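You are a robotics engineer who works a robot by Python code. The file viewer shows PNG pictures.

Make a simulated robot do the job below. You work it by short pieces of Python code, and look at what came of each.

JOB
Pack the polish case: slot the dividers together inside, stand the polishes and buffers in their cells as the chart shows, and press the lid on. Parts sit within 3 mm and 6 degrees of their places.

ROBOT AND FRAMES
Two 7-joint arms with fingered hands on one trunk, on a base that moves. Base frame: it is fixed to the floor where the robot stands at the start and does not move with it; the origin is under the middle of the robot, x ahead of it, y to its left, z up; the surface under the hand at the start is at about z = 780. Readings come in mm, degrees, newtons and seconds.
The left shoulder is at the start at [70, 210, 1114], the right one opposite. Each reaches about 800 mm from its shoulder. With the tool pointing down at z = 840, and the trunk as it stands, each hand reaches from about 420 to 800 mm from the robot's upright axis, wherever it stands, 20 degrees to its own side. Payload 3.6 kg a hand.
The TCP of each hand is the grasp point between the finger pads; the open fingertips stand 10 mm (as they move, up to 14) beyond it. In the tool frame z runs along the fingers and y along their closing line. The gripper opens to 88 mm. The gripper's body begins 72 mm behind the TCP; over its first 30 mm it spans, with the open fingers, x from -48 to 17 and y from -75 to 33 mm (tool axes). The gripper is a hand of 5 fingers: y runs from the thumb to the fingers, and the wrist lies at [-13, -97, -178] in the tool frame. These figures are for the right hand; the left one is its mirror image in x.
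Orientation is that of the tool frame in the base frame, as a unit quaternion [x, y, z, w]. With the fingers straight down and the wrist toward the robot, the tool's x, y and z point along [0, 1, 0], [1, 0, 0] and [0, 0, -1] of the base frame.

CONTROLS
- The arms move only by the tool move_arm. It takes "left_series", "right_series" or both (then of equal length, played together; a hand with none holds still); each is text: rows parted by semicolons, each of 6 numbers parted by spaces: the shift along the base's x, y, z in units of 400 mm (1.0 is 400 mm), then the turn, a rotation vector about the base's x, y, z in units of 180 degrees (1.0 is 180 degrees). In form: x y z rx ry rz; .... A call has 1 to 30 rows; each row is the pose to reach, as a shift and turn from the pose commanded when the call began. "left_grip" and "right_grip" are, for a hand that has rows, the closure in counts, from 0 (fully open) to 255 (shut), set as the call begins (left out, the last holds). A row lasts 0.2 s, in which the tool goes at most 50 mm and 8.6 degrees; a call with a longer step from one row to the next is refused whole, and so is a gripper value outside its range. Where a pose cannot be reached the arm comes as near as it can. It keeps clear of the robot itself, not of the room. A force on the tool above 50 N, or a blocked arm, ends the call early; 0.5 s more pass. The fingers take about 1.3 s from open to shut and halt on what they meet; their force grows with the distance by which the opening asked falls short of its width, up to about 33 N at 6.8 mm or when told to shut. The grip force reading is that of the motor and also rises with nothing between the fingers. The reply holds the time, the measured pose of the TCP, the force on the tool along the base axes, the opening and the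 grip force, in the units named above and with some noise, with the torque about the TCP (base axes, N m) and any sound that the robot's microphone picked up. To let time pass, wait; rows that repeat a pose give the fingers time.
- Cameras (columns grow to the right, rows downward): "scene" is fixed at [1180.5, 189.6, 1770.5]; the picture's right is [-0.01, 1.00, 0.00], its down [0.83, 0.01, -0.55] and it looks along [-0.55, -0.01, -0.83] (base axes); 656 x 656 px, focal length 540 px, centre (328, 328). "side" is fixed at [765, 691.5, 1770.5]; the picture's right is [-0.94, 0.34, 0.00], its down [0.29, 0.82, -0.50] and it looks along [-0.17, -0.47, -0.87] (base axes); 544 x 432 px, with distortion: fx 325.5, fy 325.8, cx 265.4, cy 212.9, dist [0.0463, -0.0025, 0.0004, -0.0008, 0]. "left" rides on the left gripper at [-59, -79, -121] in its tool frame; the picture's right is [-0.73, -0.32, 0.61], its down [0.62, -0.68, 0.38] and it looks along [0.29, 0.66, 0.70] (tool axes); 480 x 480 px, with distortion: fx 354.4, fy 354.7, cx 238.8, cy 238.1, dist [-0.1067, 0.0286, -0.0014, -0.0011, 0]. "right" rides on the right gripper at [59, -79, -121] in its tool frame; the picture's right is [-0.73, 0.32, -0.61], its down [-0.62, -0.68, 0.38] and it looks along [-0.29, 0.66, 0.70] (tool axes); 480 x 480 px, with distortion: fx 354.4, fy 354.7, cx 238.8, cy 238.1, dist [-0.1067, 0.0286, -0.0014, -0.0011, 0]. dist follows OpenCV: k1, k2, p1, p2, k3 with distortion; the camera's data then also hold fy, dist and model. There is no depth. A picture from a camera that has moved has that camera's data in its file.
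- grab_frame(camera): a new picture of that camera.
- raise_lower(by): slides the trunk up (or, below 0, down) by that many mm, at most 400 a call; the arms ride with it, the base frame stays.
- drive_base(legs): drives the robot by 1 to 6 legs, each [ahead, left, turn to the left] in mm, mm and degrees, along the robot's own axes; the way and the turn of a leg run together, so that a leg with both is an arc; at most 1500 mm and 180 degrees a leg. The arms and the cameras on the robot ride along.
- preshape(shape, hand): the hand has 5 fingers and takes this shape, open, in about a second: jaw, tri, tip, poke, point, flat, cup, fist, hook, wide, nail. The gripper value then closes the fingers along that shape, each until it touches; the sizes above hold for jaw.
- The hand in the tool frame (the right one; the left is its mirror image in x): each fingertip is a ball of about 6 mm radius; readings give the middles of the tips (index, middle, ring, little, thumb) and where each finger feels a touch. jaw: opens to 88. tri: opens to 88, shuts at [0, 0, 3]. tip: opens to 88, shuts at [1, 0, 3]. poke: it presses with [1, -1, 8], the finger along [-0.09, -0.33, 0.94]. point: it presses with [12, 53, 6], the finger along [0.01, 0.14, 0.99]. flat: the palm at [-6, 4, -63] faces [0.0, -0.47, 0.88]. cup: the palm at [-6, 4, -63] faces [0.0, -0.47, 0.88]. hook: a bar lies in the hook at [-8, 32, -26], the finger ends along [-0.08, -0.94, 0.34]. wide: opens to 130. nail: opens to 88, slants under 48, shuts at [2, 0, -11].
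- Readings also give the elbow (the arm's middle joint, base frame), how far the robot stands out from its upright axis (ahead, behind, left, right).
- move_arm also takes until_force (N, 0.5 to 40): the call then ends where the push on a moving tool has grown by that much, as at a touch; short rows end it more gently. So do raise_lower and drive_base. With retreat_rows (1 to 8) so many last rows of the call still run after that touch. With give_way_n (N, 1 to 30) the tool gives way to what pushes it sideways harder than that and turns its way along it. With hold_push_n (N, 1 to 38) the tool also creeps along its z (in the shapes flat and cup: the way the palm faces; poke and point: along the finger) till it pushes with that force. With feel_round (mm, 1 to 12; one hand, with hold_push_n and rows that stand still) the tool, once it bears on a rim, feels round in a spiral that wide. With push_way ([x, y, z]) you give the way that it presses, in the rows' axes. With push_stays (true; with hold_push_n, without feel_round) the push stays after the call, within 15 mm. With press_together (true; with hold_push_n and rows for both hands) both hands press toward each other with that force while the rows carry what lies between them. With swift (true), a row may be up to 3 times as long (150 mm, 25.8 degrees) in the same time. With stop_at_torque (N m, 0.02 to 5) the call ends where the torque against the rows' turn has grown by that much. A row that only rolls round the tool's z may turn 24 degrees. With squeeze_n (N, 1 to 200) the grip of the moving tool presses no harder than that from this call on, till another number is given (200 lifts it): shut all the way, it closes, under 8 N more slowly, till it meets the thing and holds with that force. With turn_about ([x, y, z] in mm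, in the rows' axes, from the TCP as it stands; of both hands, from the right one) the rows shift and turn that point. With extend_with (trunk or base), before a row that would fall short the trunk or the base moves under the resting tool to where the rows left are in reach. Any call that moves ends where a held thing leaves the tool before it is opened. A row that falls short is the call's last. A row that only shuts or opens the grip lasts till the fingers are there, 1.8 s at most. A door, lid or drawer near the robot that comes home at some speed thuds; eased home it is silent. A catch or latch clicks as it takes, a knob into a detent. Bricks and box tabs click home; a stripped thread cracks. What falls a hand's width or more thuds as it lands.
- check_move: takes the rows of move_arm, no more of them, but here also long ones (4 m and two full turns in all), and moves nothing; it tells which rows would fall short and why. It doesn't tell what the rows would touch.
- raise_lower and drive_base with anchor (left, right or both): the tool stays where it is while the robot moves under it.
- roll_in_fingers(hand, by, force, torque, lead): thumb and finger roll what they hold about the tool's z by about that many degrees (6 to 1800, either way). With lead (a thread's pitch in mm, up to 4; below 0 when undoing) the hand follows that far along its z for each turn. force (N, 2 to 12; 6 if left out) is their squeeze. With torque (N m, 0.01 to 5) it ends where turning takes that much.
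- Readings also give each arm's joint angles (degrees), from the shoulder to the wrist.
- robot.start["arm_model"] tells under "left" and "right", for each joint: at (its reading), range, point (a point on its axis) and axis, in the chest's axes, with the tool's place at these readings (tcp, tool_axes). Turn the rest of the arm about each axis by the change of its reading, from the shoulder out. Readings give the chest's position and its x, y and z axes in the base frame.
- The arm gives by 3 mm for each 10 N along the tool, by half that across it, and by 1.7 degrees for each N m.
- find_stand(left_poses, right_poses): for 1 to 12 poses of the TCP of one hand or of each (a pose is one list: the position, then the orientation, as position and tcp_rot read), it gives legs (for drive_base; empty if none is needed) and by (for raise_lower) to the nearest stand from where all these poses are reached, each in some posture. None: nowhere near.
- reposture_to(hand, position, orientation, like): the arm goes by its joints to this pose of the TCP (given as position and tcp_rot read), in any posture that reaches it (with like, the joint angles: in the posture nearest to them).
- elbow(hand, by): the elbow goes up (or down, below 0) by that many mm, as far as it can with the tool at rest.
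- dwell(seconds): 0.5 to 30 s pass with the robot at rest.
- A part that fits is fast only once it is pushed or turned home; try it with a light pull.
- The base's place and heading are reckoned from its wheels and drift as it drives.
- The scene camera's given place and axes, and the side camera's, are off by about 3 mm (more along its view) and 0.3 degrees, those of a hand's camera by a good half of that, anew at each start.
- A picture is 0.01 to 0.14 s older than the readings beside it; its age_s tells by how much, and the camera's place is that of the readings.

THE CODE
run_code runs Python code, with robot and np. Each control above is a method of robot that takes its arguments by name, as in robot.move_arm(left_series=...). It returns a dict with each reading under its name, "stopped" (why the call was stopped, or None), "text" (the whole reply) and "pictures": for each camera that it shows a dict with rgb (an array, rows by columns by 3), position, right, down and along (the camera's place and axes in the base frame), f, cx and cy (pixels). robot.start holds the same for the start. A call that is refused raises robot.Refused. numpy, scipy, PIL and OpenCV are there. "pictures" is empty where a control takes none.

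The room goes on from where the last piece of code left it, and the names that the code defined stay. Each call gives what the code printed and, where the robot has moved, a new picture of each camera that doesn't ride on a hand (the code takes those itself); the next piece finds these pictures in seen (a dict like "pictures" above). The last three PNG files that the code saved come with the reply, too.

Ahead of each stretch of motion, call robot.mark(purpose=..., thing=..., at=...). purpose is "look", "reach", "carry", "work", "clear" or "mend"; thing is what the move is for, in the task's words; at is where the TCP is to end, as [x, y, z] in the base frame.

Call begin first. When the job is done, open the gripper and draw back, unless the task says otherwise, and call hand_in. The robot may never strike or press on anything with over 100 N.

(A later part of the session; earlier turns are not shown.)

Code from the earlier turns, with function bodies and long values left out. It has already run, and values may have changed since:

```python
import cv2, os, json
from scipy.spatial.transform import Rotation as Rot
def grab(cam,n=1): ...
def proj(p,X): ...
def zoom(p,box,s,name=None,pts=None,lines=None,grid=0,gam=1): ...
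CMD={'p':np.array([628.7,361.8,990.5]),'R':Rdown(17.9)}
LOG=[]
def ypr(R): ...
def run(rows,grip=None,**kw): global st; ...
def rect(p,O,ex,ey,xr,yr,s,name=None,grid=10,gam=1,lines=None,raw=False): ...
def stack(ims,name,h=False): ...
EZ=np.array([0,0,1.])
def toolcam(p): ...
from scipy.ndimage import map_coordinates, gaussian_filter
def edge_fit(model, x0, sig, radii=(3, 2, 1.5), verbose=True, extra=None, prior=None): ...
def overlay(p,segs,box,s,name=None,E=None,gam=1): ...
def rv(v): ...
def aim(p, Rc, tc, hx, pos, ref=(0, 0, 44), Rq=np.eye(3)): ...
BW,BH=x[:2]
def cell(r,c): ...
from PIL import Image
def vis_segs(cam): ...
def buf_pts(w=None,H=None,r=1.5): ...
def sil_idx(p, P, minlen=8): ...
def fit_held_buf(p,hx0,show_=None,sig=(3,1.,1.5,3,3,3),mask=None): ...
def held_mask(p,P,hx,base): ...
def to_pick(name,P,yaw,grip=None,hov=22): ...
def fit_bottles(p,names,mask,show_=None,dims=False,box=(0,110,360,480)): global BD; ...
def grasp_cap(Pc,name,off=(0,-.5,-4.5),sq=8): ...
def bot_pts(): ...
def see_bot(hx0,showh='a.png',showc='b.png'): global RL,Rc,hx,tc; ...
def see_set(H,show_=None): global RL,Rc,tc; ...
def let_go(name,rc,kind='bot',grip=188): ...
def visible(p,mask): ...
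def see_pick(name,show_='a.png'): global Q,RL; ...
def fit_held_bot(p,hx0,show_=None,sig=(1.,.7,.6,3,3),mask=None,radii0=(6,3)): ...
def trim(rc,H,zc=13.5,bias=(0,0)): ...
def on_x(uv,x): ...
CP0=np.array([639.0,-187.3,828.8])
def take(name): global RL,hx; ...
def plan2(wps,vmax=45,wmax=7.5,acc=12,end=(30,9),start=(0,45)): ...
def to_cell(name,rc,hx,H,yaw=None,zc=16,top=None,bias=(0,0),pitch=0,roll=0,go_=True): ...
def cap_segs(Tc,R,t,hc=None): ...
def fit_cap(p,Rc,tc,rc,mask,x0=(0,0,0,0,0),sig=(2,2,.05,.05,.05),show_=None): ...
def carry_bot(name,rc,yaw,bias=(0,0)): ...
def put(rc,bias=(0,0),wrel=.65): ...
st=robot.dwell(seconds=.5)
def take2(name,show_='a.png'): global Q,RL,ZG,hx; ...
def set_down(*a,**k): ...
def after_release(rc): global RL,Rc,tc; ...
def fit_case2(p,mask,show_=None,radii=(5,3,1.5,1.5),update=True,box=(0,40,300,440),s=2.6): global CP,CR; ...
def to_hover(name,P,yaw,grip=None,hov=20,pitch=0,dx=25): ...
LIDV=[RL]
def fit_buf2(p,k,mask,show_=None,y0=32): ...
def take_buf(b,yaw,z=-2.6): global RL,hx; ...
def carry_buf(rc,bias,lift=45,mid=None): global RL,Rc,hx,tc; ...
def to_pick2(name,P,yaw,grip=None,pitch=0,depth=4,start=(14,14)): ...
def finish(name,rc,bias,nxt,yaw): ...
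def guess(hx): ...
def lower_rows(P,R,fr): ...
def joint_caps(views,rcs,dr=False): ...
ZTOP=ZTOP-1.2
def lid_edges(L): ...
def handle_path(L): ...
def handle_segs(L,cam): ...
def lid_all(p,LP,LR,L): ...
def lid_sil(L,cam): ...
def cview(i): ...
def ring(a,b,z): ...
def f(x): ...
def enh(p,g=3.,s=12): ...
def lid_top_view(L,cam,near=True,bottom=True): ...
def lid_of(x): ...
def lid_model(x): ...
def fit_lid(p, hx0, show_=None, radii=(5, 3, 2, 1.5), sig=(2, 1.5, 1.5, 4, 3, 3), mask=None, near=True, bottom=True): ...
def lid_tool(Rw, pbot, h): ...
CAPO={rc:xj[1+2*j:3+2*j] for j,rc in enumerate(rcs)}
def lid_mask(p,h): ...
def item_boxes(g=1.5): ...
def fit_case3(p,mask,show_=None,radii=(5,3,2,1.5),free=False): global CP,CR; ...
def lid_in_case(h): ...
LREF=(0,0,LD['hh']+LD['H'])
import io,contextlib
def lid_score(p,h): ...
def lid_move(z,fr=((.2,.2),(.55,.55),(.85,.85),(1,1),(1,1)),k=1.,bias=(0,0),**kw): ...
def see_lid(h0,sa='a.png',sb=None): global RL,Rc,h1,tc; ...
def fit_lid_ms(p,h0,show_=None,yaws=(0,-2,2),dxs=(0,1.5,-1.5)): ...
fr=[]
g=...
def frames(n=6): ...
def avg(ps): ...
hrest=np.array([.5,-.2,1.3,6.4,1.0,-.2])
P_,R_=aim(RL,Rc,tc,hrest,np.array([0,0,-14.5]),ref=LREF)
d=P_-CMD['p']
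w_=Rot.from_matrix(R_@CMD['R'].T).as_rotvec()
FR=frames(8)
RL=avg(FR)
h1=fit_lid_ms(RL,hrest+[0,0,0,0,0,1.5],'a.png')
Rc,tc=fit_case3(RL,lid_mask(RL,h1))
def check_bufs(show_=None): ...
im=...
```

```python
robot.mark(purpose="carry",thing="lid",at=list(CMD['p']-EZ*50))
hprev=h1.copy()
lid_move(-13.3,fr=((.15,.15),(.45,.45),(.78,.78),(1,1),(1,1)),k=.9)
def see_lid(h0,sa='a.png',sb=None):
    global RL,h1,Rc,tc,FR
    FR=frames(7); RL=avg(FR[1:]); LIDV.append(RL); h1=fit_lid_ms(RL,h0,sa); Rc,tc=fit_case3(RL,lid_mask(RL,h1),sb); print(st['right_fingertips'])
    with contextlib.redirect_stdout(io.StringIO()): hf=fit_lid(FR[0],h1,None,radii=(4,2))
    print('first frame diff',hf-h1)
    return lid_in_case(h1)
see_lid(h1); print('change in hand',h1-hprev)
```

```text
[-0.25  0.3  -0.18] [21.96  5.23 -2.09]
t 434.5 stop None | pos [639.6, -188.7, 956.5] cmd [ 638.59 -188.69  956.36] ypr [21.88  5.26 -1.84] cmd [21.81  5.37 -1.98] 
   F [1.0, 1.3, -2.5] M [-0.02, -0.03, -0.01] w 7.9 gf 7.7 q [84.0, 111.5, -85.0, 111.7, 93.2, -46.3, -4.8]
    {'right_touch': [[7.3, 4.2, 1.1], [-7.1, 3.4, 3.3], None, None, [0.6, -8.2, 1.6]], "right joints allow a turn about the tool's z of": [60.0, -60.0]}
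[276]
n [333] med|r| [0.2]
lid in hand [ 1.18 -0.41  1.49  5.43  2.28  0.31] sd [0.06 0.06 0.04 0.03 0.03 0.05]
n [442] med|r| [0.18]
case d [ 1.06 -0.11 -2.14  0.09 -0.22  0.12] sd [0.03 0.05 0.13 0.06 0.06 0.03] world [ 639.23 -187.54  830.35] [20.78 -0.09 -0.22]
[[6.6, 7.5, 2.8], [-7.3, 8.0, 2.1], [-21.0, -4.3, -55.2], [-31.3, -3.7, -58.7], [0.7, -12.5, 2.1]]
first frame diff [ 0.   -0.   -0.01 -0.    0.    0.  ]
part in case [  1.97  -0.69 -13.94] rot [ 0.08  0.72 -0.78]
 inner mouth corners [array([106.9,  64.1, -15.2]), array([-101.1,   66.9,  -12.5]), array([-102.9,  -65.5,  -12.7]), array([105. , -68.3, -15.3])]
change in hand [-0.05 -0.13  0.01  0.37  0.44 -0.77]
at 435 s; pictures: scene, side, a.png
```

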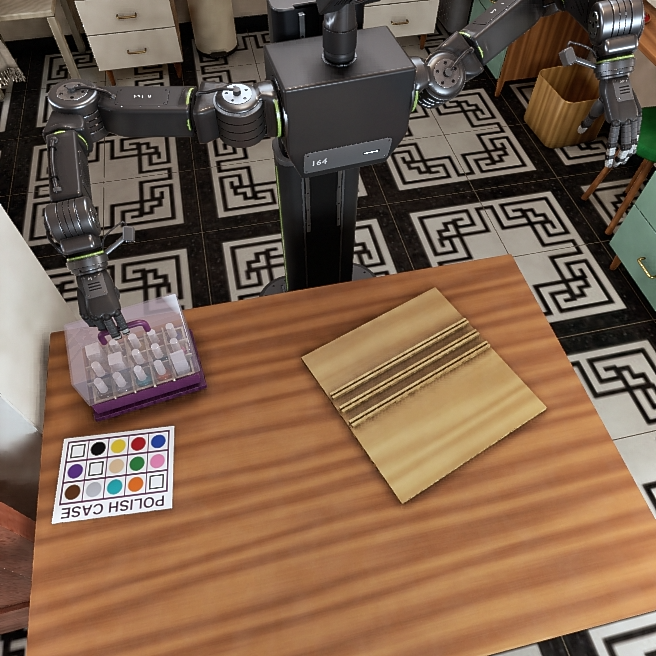

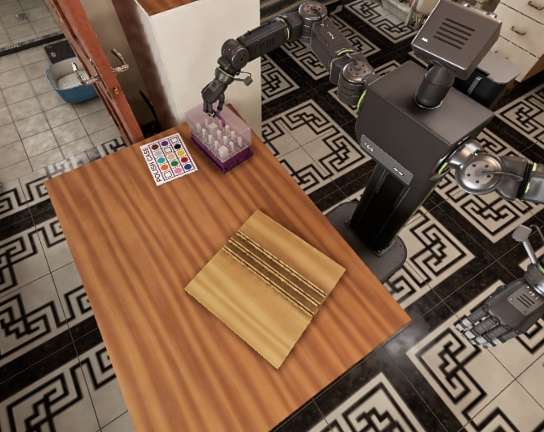

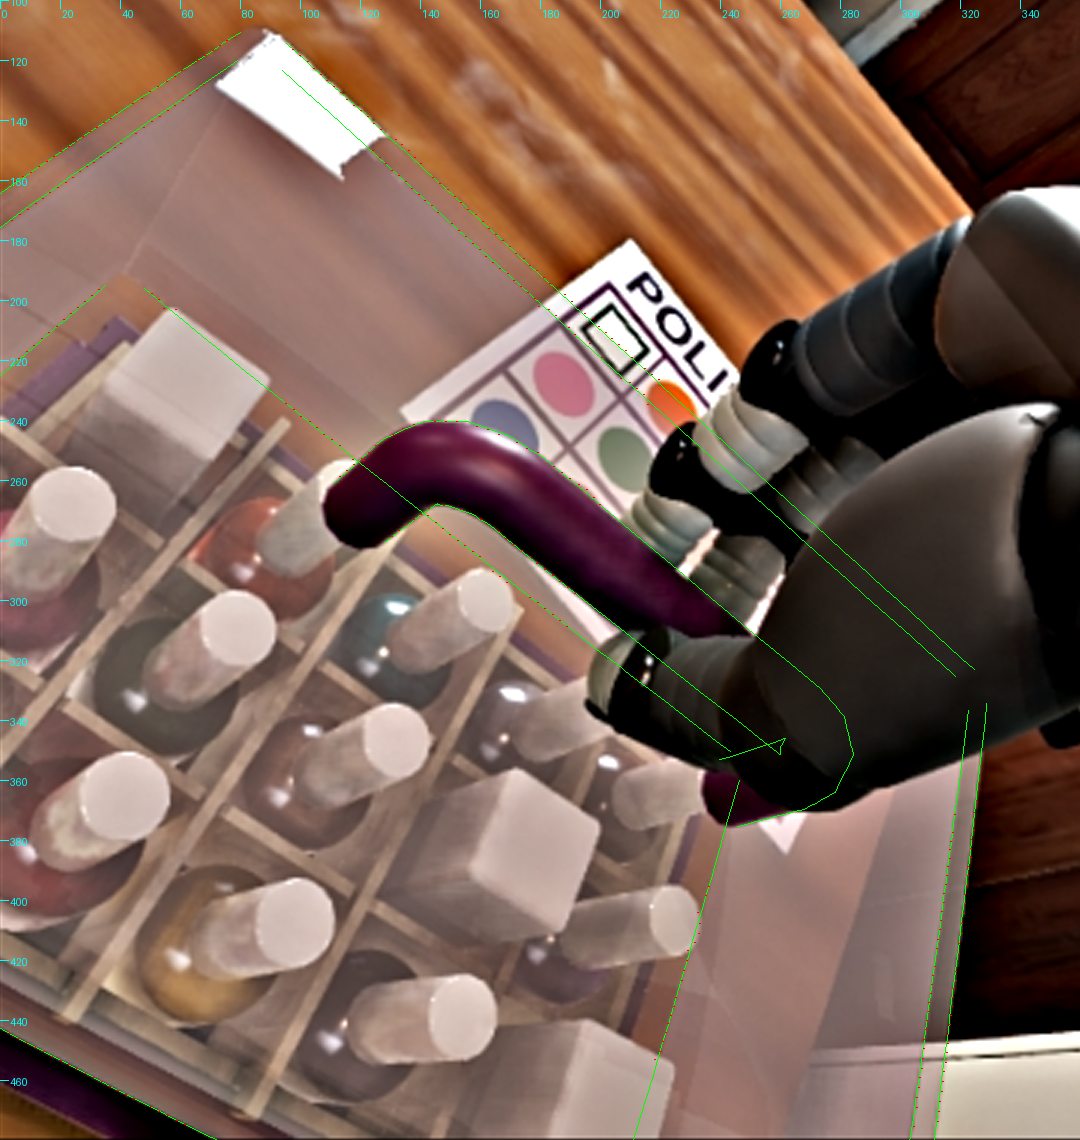

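```python
hprev=h1.copy(); h1=h1+[0,0,0,0,.1,.15]
lid_move(-4.,fr=((.25,0),(.7,.03),(1,.1),(1,.25),(1,.5),(1,.75),(1,.93),(1,1)),k=.95,until_force=3)
see_lid(hprev); print('change in hand',h1-hprev)
```

```text
[ 0.67 -0.37 -9.91] [21.26  5.44 -2.81]
t 436.8 stop None | pos [640.2, -190.0, 946.3] cmd [ 639.22 -189.04  946.45] ypr [21.5   5.11 -2.62] cmd [21.28  5.43 -2.77] 
   F [-0.1, 0.8, -2.6] M [0.04, -0.02, -0.02] w 7.9 gf 8.6 q [83.6, 111.4, -86.1, 112.1, 91.0, -44.9, -3.3]
    {'right_touch': [[6.3, 4.2, 1.9], [-7.5, 5.3, 3.5], None, None, [0.0, -7.7, 1.9]], "right joints allow a turn about the tool's z of": [60.0, -60.0]}
[248]
n [306] med|r| [0.21]
lid in hand [ 0.8  -0.49  1.39  5.64  2.3  -1.44] sd [0.06 0.07 0.05 0.03 0.03 0.05]
n [404] med|r| [0.18]
case d [ 0.02 -0.6   1.67  0.09 -0.16  0.15] sd [0.03 0.04 0.12 0.06 0.06 0.03] world [ 638.66 -187.74  828.68] [20.75 -0.09 -0.16]
[[6.6, 7.5, 2.8], [-7.3, 8.0, 2.1], [-21.0, -4.3, -55.2], [-31.3, -3.7, -58.7], [-0.4, -12.0, 1.5]]
first frame diff [ 0.01  0.01  0.01  0.01 -0.01  0.01]
part in case [-1.   -0.75 -3.44] rot [ 0.52 -0.19 -2.01]
 inner mouth corners [array([105.2,  61.8,  -2.5]), array([-102.6,   69. ,   -3.2]), array([-107.3,  -63.3,   -4.4]), array([100.6, -70.6,  -3.7])]
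change in hand [-0.38 -0.08 -0.1   0.21  0.02 -1.75]
at 437 s; pictures: scene, side, a.png
```

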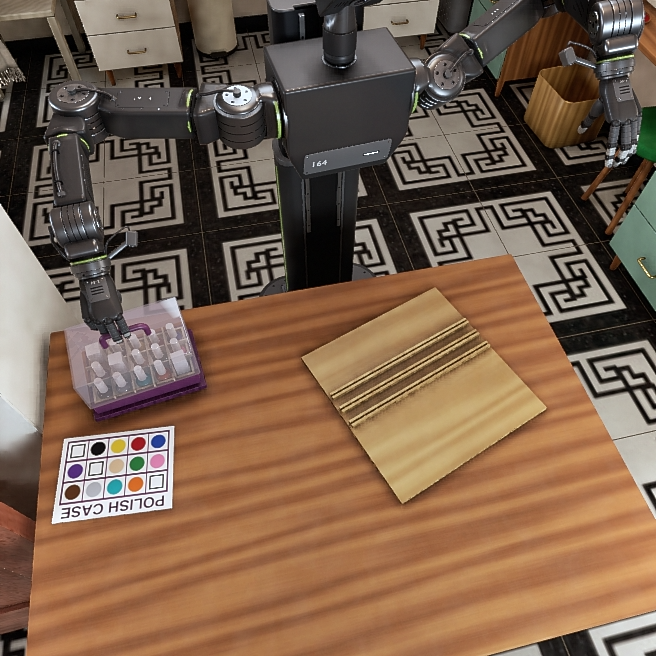

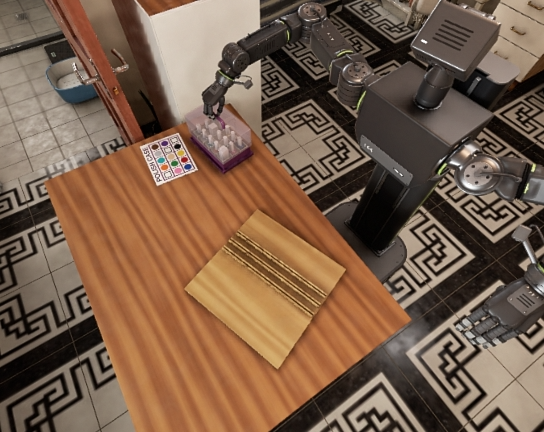

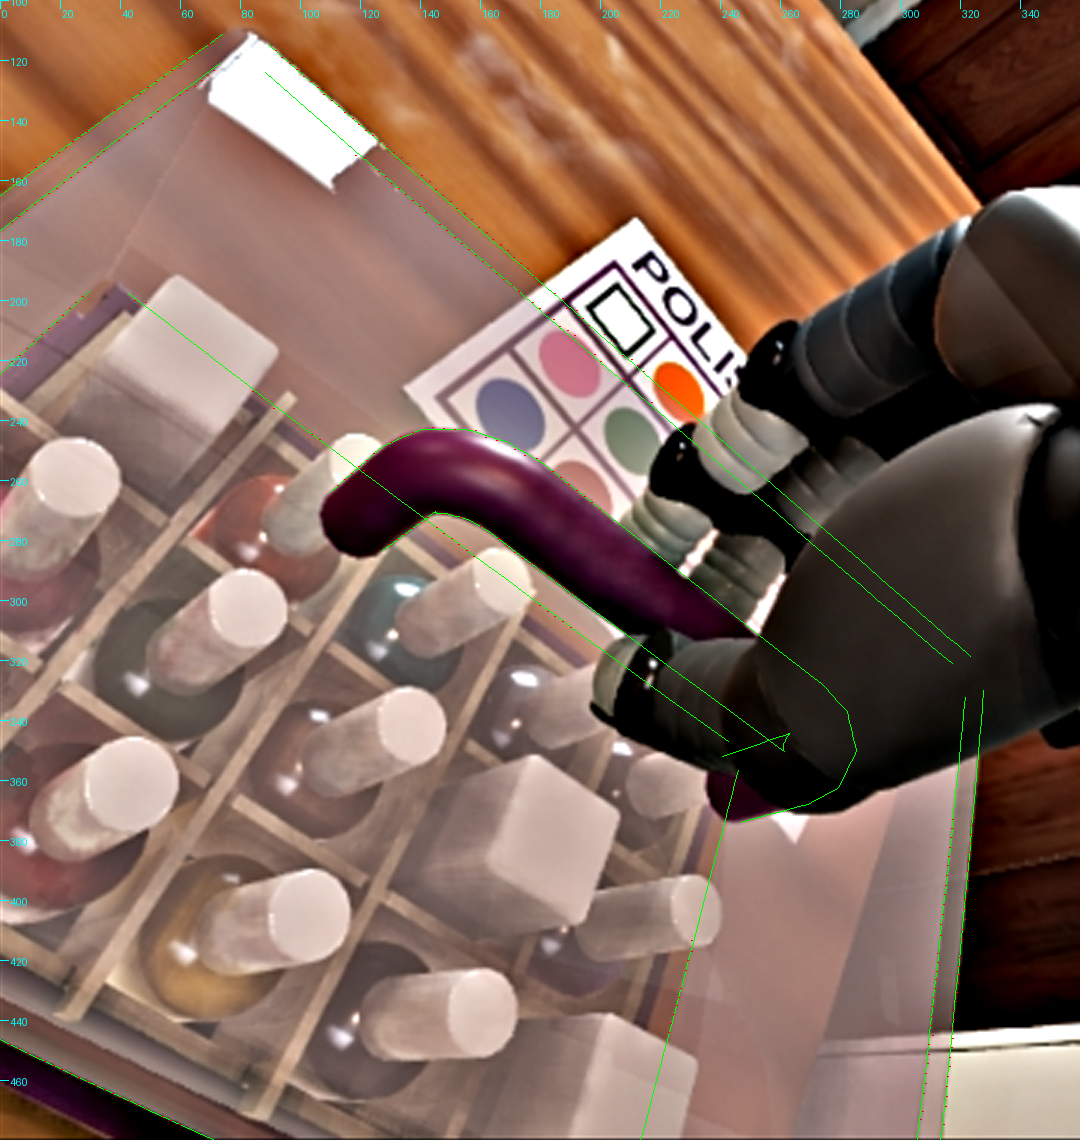

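```python
hprev=h1.copy(); h1=h1+[0,0,0,0,0,.2]
lid_move(3.,fr=((.2,0),(.55,0),(.85,.05),(1,.2),(1,.45),(1,.7),(1,.9),(1,1)),k=.9,until_force=2.5)
see_lid(hprev); print('change in hand',h1-hprev)
```

```text
[-0.5   0.42 -6.44] [19.46  5.96 -2.58]
t 438.9 stop None | pos [638.9, -188.7, 940.1] cmd [ 638.78 -188.66  940.01] ypr [19.96  5.6  -2.8 ] cmd [19.64  5.9  -2.6 ] 
   F [0.4, 0.0, -2.1] M [0.01, 0.01, 0.01] w 7.6 gf 7.8 q [82.8, 111.8, -86.9, 113.3, 88.4, -42.9, -0.2]
    {'right_touch': [[7.0, 3.8, 1.6], [-8.2, 4.1, 1.6], None, None, [-0.1, -8.2, 2.6]], "right joints allow a turn about the tool's z of": [60.0, -70.0]}
[244]
n [310] med|r| [0.24]
lid in hand [ 0.72 -0.73  1.48  5.32  2.17 -0.24] sd [0.06 0.06 0.05 0.03 0.03 0.05]
n [399] med|r| [0.19]
case d [ 0.03  1.49 -0.26  0.06 -0.2   0.16] sd [0.03 0.04 0.12 0.06 0.06 0.03] world [ 640.04 -187.18  828.93] [20.74 -0.06 -0.2 ]
[[6.6, 7.5, 2.8], [-8.1, 8.5, 3.2], [-21.0, -4.3, -55.2], [-31.3, -3.7, -58.7], [0.1, -12.3, 2.9]]
first frame diff [ 0.    0.02  0.01  0.01 -0.01 -0.01]
part in case [0.02 0.2  2.8 ] rot [-0.34 -0.35  0.6 ]
 inner mouth corners [array([103.3,  67.5,   3. ]), array([-104.7,   65.3,    1.8]), array([-103.3,  -67.1,    2.6]), array([104.7, -64.9,   3.8])]
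change in hand [-0.09 -0.24  0.08 -0.32 -0.13  1.2 ]
at 439 s; pictures: scene, side, a.png
```

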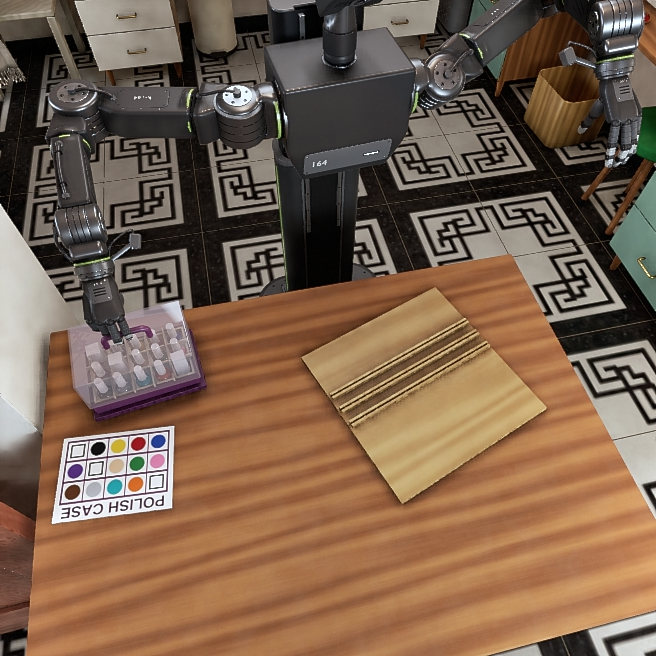

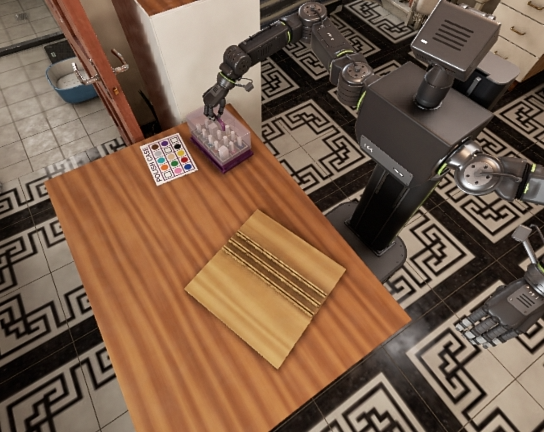

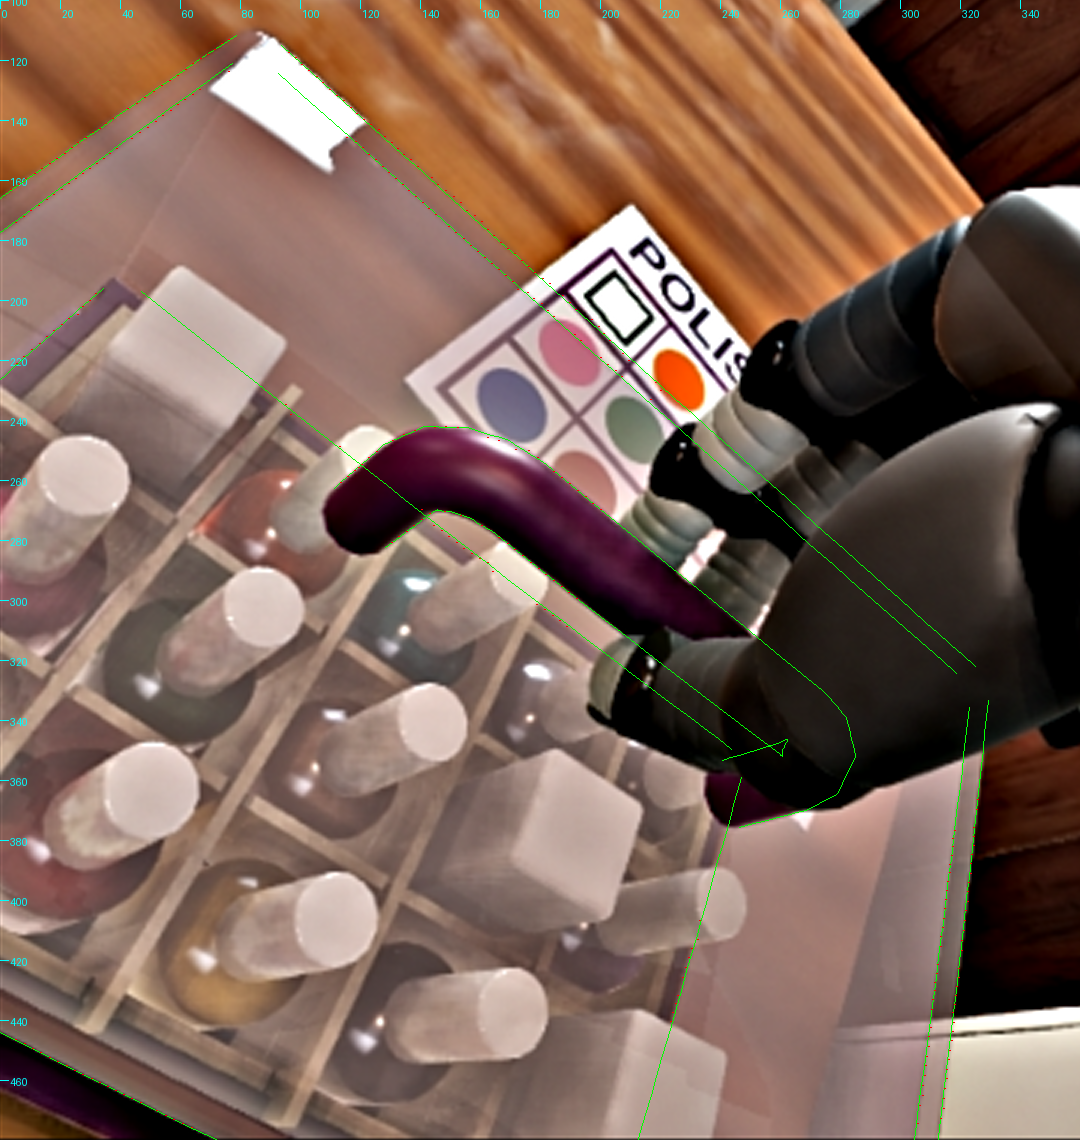

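```python
def buf_top_fit(p,Rc,tc,mk,rc,x0):
    Tc=toolcam(enh(p,2.5)); out=[]
    for z in (-39.7,):
        im,xs,ys=rect(Tc,tc+Rc@np.r_[cell(*rc),z],Rc[:,0],Rc[:,1],(-20,20),(-20,20),8,raw=True)
        g=cv2.GaussianBlur(im.astype(np.float32),(0,0),2)
        for name,ax,sg in(('+u',0,1),('-u',0,-1),('+n',1,1),('-n',1,-1)):
            pts=[]
            for s in np.linspace(-9,9,19):
                r=np.linspace(10,16,49); c=np.array(x0[:2])[:,None]+rv([0,0,x0[2]])[:2,:2]@(np.array([sg*r,s+0*r]) if ax==0 else np.array([s+0*r,sg*r]))
                pr=np.stack([map_coordinates(g[...,k],[(20-c[1])*8,(c[0]+20)*8],order=1) for k in range(3)],-1); gm=np.linalg.norm(pr[4:]-pr[:-4],axis=1); k=gm.argmax()
                if 0<k<len(gm)-1 and gm[k]>6 and pr.min()>0: pts.append((s,r[k+2]))
            if len(pts)>9:
                pts=np.array(pts); from scipy.stats import theilslopes; a,b=theilslopes(pts[:,1],pts[:,0])[:2]
                out.append('%s ang %.1f d %.1f (%d)'%(name,x0[2]+np.degrees(a)*(-sg if ax==0 else sg),b,len(pts)))
    print(rc,out)
for rc,x0 in(((2,4),(.7,-1,-4.4)),((0,0),(-.5,.9,-2.7)),((1,1),(-.1,-.6,-1))): buf_top_fit(RL,Rc,tc,None,rc,x0)
check_bufs()
im=rect(toolcam(enh(RL,2)),tc+Rc@[0,0,-39.7],Rc[:,0],Rc[:,1],(45,105),(10,65),14,grid=10,lines=[[tuple(cell(2,4)+np.array([.7,-1])+rv([0,0,a])[:2,:2]@np.array(v)*BW/2) for v in((1,1),(-1,1),(-1,-1),(1,-1),(1,1))] for a in(-4.4,)]); im.save('a.png')
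mk=lid_mask(RL,h1)
for rc in CAPO:
    uv=proj(toolcam(RL),tc+Rc@np.r_[cell(*rc),ZTOP])
    if (uv>12).all() and (uv<468).all() and not mk[int(uv[1]),int(uv[0])]:
        fit_cap(enh(RL,2),Rc,tc,rc,mk,x0=np.r_[CAPO[rc],-1.2,0,0],sig=(3,3,.6,.05,.05))
```

```text
(2, 4) ['+u ang -4.4 d 12.9 (18)', '-u ang -4.4 d 12.9 (19)', '+n ang -4.4 d 12.2 (19)', '-n ang -7.1 d 13.6 (19)']
(0, 0) ['+u ang -2.7 d 13.6 (19)', '-u ang -2.7 d 12.1 (14)', '+n ang -2.1 d 12.2 (19)']
(1, 1) ['+u ang -1.7 d 13.4 (18)', '-u ang -1.0 d 12.2 (19)', '+n ang -1.0 d 12.1 (19)', '-n ang -1.0 d 13.5 (18)']
(0, 0) [-0.6   0.72 -2.29  0.  ] [0.28 0.14 0.74 0.3 ] 21
(1, 1) [-0.17 -0.86 -0.92 -0.  ] [0.33 0.41 2.47 0.29] 13
(2, 4) [ 0.73 -0.94 -4.59 -0.12] [0.06 0.24 0.44 0.28] 40
(0, 2) foot off [ 0.99 -0.56 -0.41] tilt [0.   0.01] n 53 med 0.17
(0, 1) foot off [ 1.49  0.49 -0.23] tilt [-0.01  0.01] n 58 med 0.15
(0, 3) foot off [-0.3   1.92 -0.25] tilt [0.   0.02] n 52 med 0.17
(1, 4) foot off [0.05 0.43 0.04] tilt [ 0. -0.] n 45 med 0.2
(1, 0) foot off [ 0.75  2.06 -0.49] tilt [ 0.01 -0.  ] n 51 med 0.21
(1, 3) foot off [ 1.05 -0.05 -0.08] tilt [0.   0.01] n 50 med 0.15
(1, 2) foot off [1.01 0.3  0.02] tilt [ 0.   -0.01] n 55 med 0.15
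at 439 s; pictures: a.png
```

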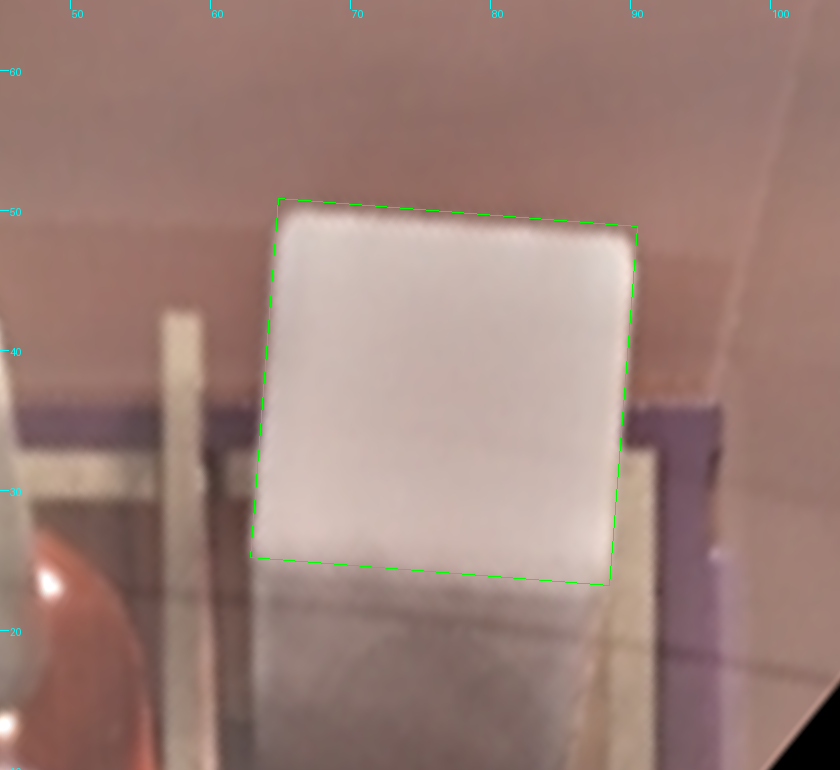

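```python
hprev=h1.copy()
lid_move(38.,fr=[(min(1,f*3),f) for f in(.06,.18,.32,.46,.6,.73,.83,.9,.945,.975,1)],k=.7,until_force=5)
print(st['text'][-420:])
see_lid(hprev); print('change in hand',h1-hprev)
```

```text
[  0.73  -0.63 -35.2 ] [20.2   5.55 -2.25]
t 441.6 stop stopped in row 11 (right hand): the force on the tool changed by as much as was asked; the commanded pose now lies on the row's line, as far along as the tool got | pos [639.2, -187.9, 910.0] cmd [ 639.2 -187.9  910. ] ypr [20.09  5.61 -2.23] cmd [20.09  5.61 -2.23] 
   F [-1.2, -1.1, 0.2] M [0.0, 0.01, 0.0] w 8.5 gf 7.9 q [80.8, 111.1, -91.3, 112.4, 87.2, -36.9, -0.2]
    {'right_touch': [[6.6, 4.4, 2.8], [-8.2, 3.4, 2.0], None, None, [0.5, -7.6, 2.0]], "right joints allow a turn about the tool's z of": [70.0, -70.0], 'stopped in row 11 (right hand)': "the force on the tool changed by as much as was asked; the commanded pose now lies on the row's line, as far along as the tool got"}
runk travel left (down, up): [-654.0, 286.0]
robot x, y, heading: [110.7, 185.4, 17.8]
stands out: [429.0, 267.0, 556.0, 583.0]
chest position: [110.4, 187.5, 1117.2]
chest axes: [[0.9516, 0.3073, -0.0005], [-0.3073, 0.9516, 0.0002], [0.0005, -0.0001, 1.0]]
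stopped in row 11 (right hand): the force on the tool changed by as much as was asked; the commanded pose now lies on the row's line, as far along as the tool got
[235, 235, 235, 235, 235, 235, 235, 235, 235]
n [288] med|r| [0.17]
lid in hand [ 0.51 -0.61  0.67  5.62  2.23 -0.67] sd [0.06 0.07 0.05 0.03 0.03 0.06]
n [375] med|r| [0.19]
case d [ 0.01 -1.36 -0.81  0.01 -0.12  0.09] sd [0.03 0.04 0.1  0.06 0.05 0.03] world [ 638.77 -187.66  829.74] [20.81 -0.01 -0.12]
[[6.6, 7.5, 2.8], [-8.1, 8.5, 3.2], [-21.0, -4.3, -55.2], [-31.3, -3.7, -58.7], [-0.2, -12.3, 2.3]]
first frame diff [ 0.01  0.01  0.01  0.01 -0.01  0.01]
part in case [ 0.69 -1.04 32.37] rot [-0.05  0.2   0.15]
 inner mouth corners [array([104.5,  65.4,  31.9]), array([-103.5,   64.9,   32.7]), array([-103.1,  -67.5,   32.8]), array([104.9, -67. ,  32.1])]
change in hand [-0.21  0.12 -0.81  0.3   0.06 -0.44]
at 442 s; pictures: scene, side, a.png
```

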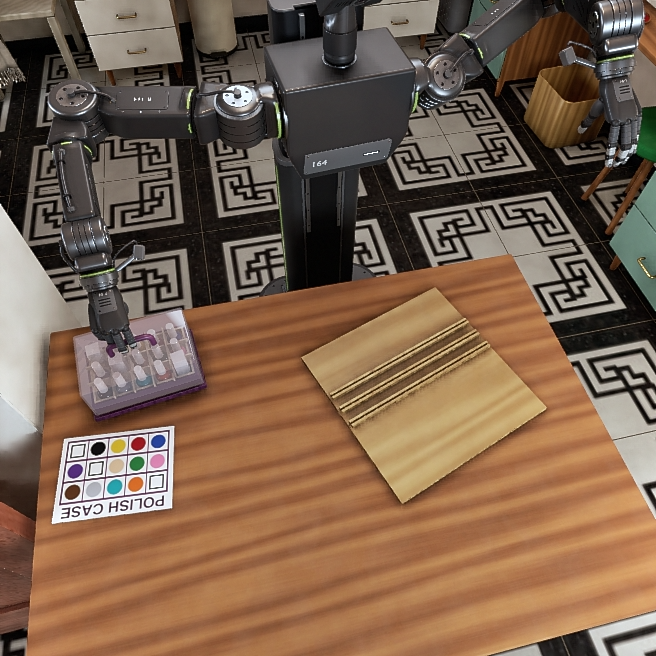

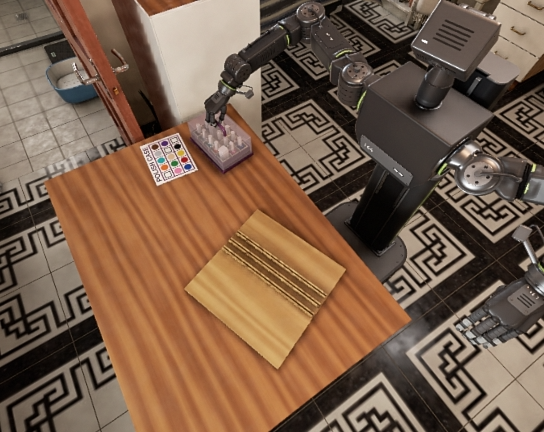

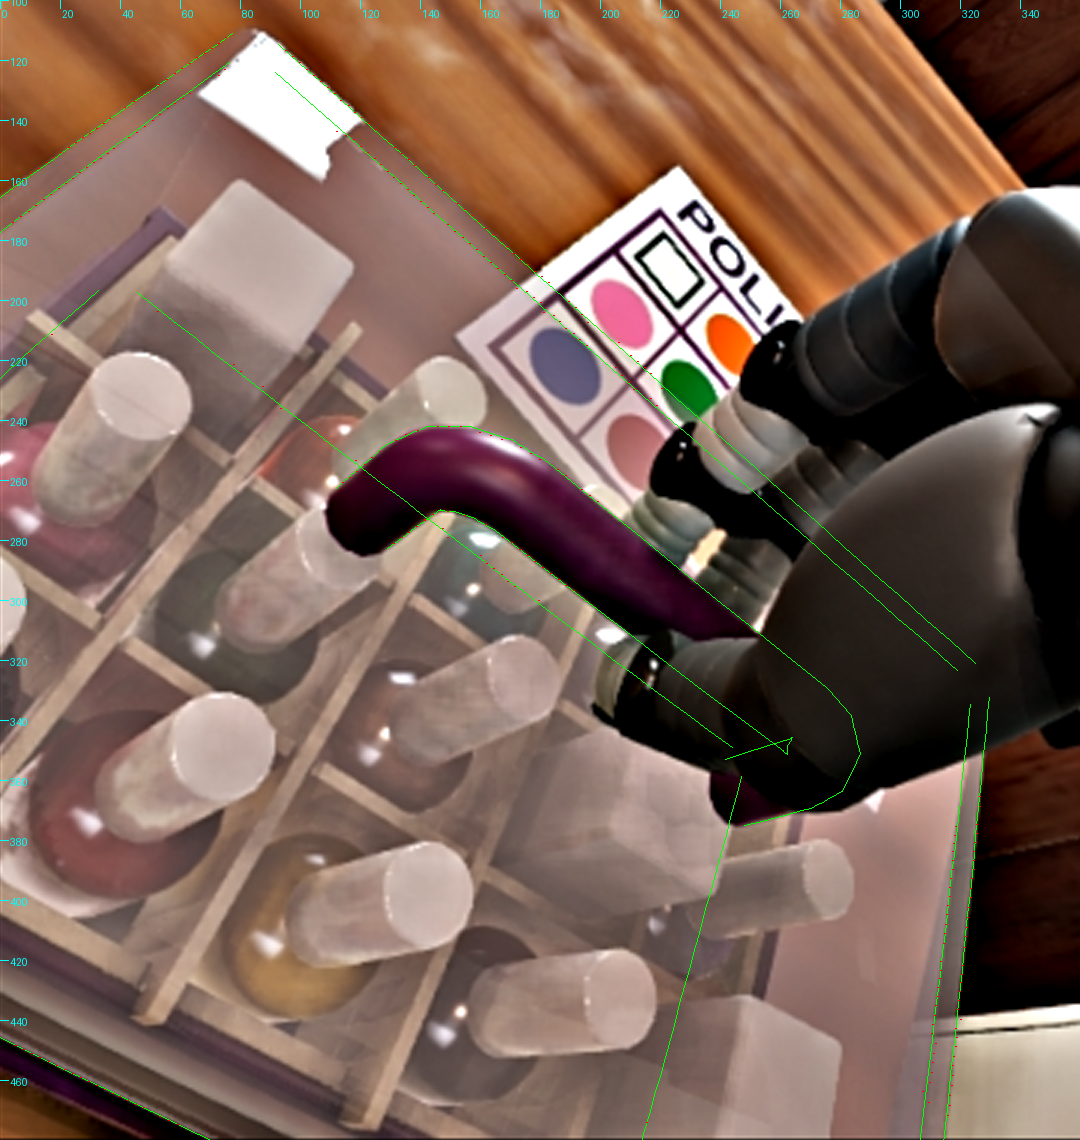

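```python
from PIL import Image
ps=grab('scene',6); pd=grab('side',6); pr=grab('right',3)
pre_ps,pre_pd,pre_pr=ps,pd,pr
def proj0(p,P):
    d=np.array(P)-np.array(p['position'])
    x=d@np.array(p['right']);y=d@np.array(p['down']);z=d@np.array(p['along'])
    return p['cx']+p['f']*x/z,p['cy']+p['f']*y/z
print(proj0(ps,CP0),proj0(pd,CP0))
a=proj0(ps,CP0);b=proj0(pd,CP0)
zoom(ps,(int(a[0])-80,int(a[1])-80,int(a[0])+80,int(a[1])+60),6,'a.png')
zoom(pd,(int(b[0])-50,int(b[1])-50,int(b[0])+50,int(b[1])+40),9,'b.png')
Image.fromarray(np.asarray(pr['rgb']).astype(np.uint8)).resize((960,960)).save('c.png')
```

```text
(np.float64(143.2497533248766), np.float64(361.2018650698448)) (np.float64(219.3581978626738), np.float64(139.31660058314185))
at 442 s; pictures: a.png, b.png, c.png
```

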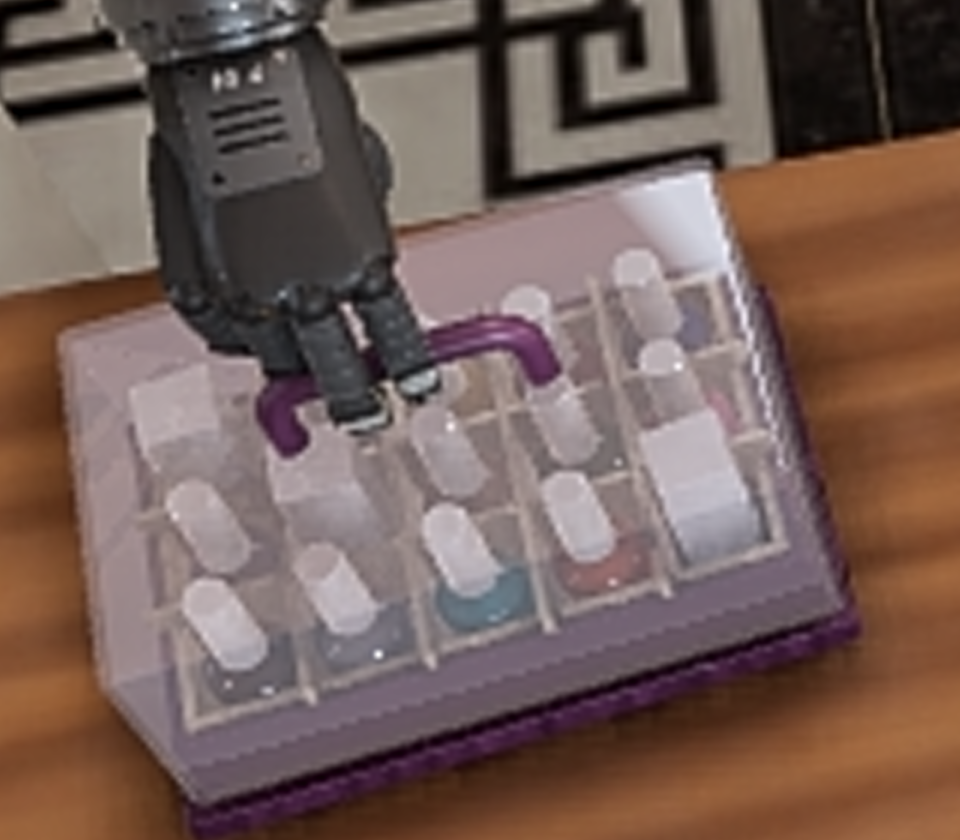

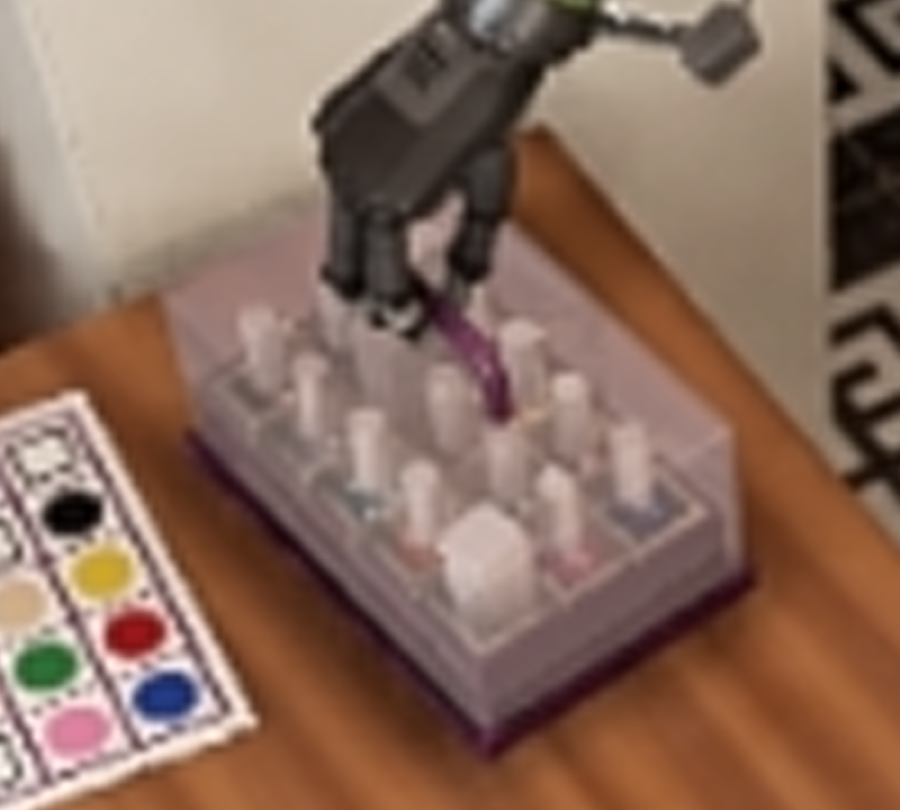

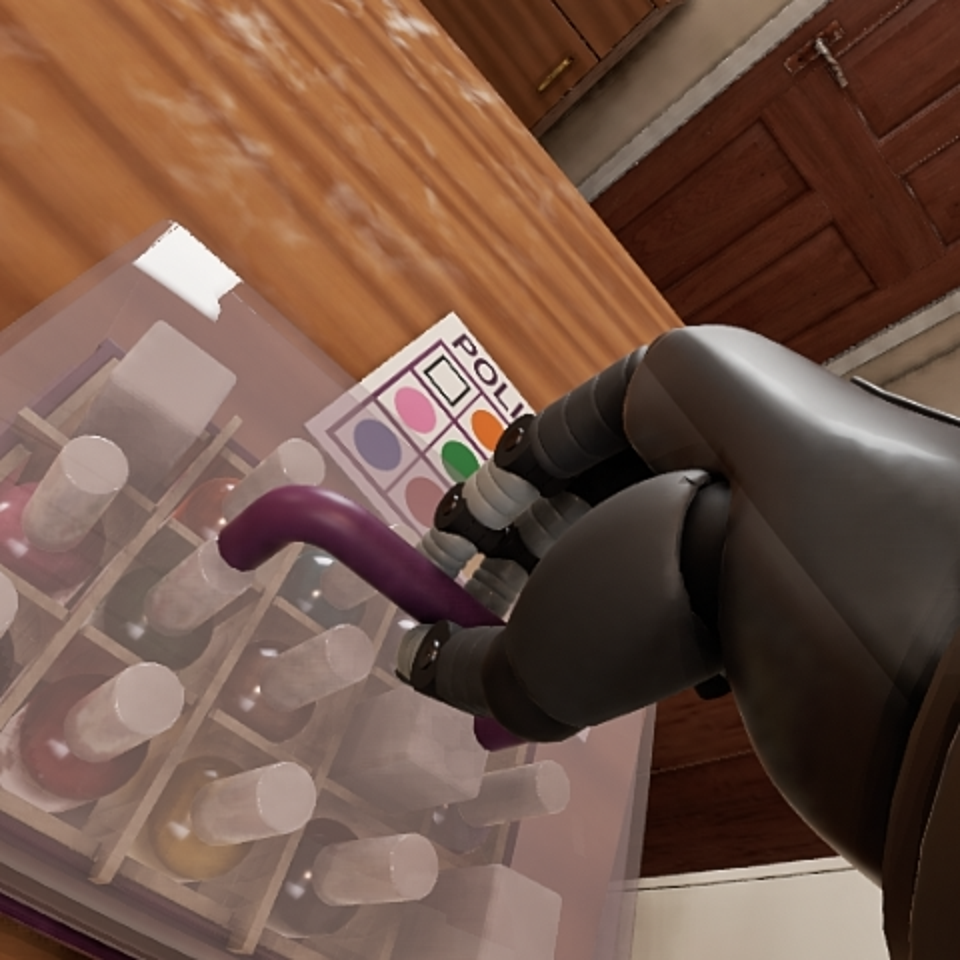

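```python
robot.mark(purpose="work",thing="lid",at=[639.2,-187.9,905.0])
p_before=np.array(st['right_position']); 
dz=[1.5,3,4.5,6,7.3,8.6,9.8,11,12,13,13,13]
rows="; ".join("0 0 %.5f 0 0 0"%(-d/400) for d in dz)
r=robot.move_arm(right_series=rows,until_force=26,squeeze_n=24)
print(r['text'])
st_press=r
```

```text
clock: 444.2
left_position: [331.5, 683.9, 1128.6]
left_tcp_rot: [0.589, 0.808, -0.001, -0.001]
left_ft_force: [-0.1, -0.6, 0.4]
left_mean force: [-0.12, -0.14, 0.05]
left_torque: [-0.01, 0.02, 0.04]
left_gripper_width: 87.6
left_grasp_force: 0.1
left_shape: jaw
left_fingertips: [[-5.0, 48.9, 1.8], [9.0, 50.1, 2.7], [22.8, 50.4, -0.2], [36.7, 48.0, -16.0], [-0.2, -50.2, 1.3]]
left_joint angles: [45.2, 119.2, -21.3, 121.8, 110.3, -66.0, 19.8]
left_elbow: [-47.4, 640.0, 1233.9]
right_position: [639.9, -187.7, 898.0]
right_tcp_rot: [0.574, 0.817, 0.03, 0.044]
right_ft_force: [-1.0, -2.0, 1.0]
right_mean force: [-0.62, -1.95, 1.21]
right_torque: [0.02, 0.02, -0.03]
right_gripper_width: 4.4
right_grasp_force: 23.8
right_shape: tri
right_fingertips: [[6.8, 2.7, 0.6], [-7.8, 1.8, -0.4], [-21.0, -4.3, -55.2], [-31.3, -3.7, -58.7], [-0.2, -3.1, -0.2]]
right_touch: [[6.7, 4.9, -6.2], [-7.3, 3.8, -3.1], -, -, [-0.6, -2.8, -6.0]]
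right_joint angles: [80.0, 110.6, -92.9, 111.9, 86.2, -34.5, 0.3]
right_elbow: [257.1, -299.2, 1131.4]
right joints allow a turn about the tool's z of: [70.0, -70.0]
trunk travel left (down, up): [-654.0, 286.0]
robot x, y, heading: [110.7, 185.5, 17.8]
stands out: [427.0, 267.0, 556.0, 584.0]
chest position: [110.4, 187.3, 1117.3]
chest axes: [[0.9516, 0.3073, -0.0004], [-0.3073, 0.9516, 0.0004], [0.0005, -0.0003, 1.0]]
at 444 s; pictures: scene, side
```

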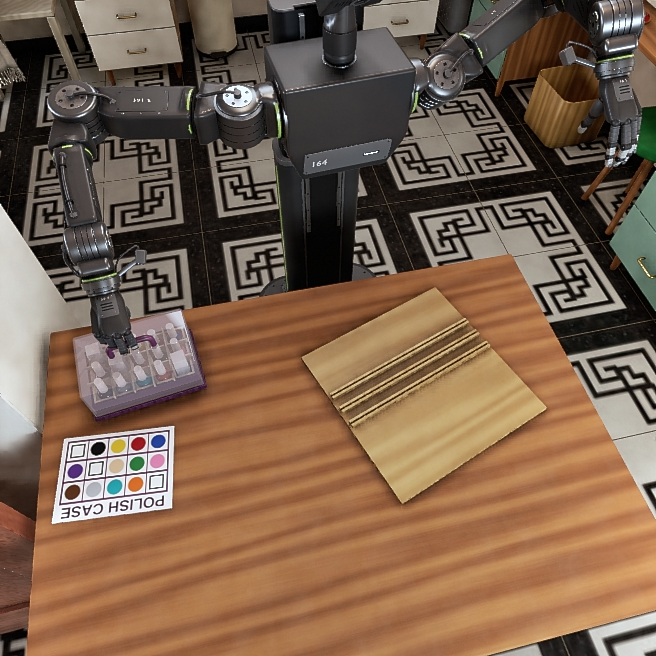

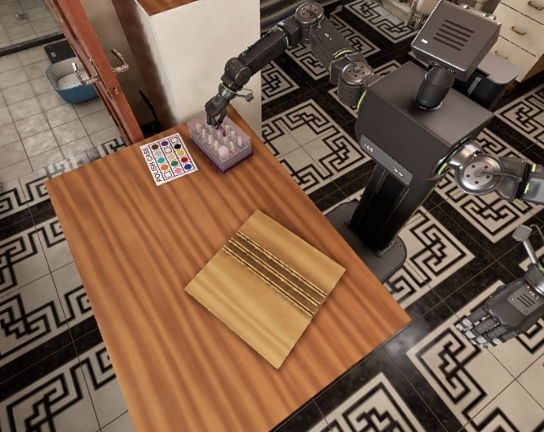

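```python
st=r; CMD['p']=CMD['p']+np.array([0,0,-13.0])
ps=grab('scene',6); pd=grab('side',6); pr=grab('right',3)
mid_ps,mid_pd,mid_pr=ps,pd,pr
zoom(ps,(int(a[0])-80,int(a[1])-80,int(a[0])+80,int(a[1])+60),6,'a.png')
zoom(pd,(int(b[0])-50,int(b[1])-50,int(b[0])+50,int(b[1])+40),9,'b.png')
Image.fromarray(np.asarray(pr['rgb']).astype(np.uint8)).resize((960,960)).save('c.png')
```

```text
at 444 s; pictures: a.png, b.png, c.png
```

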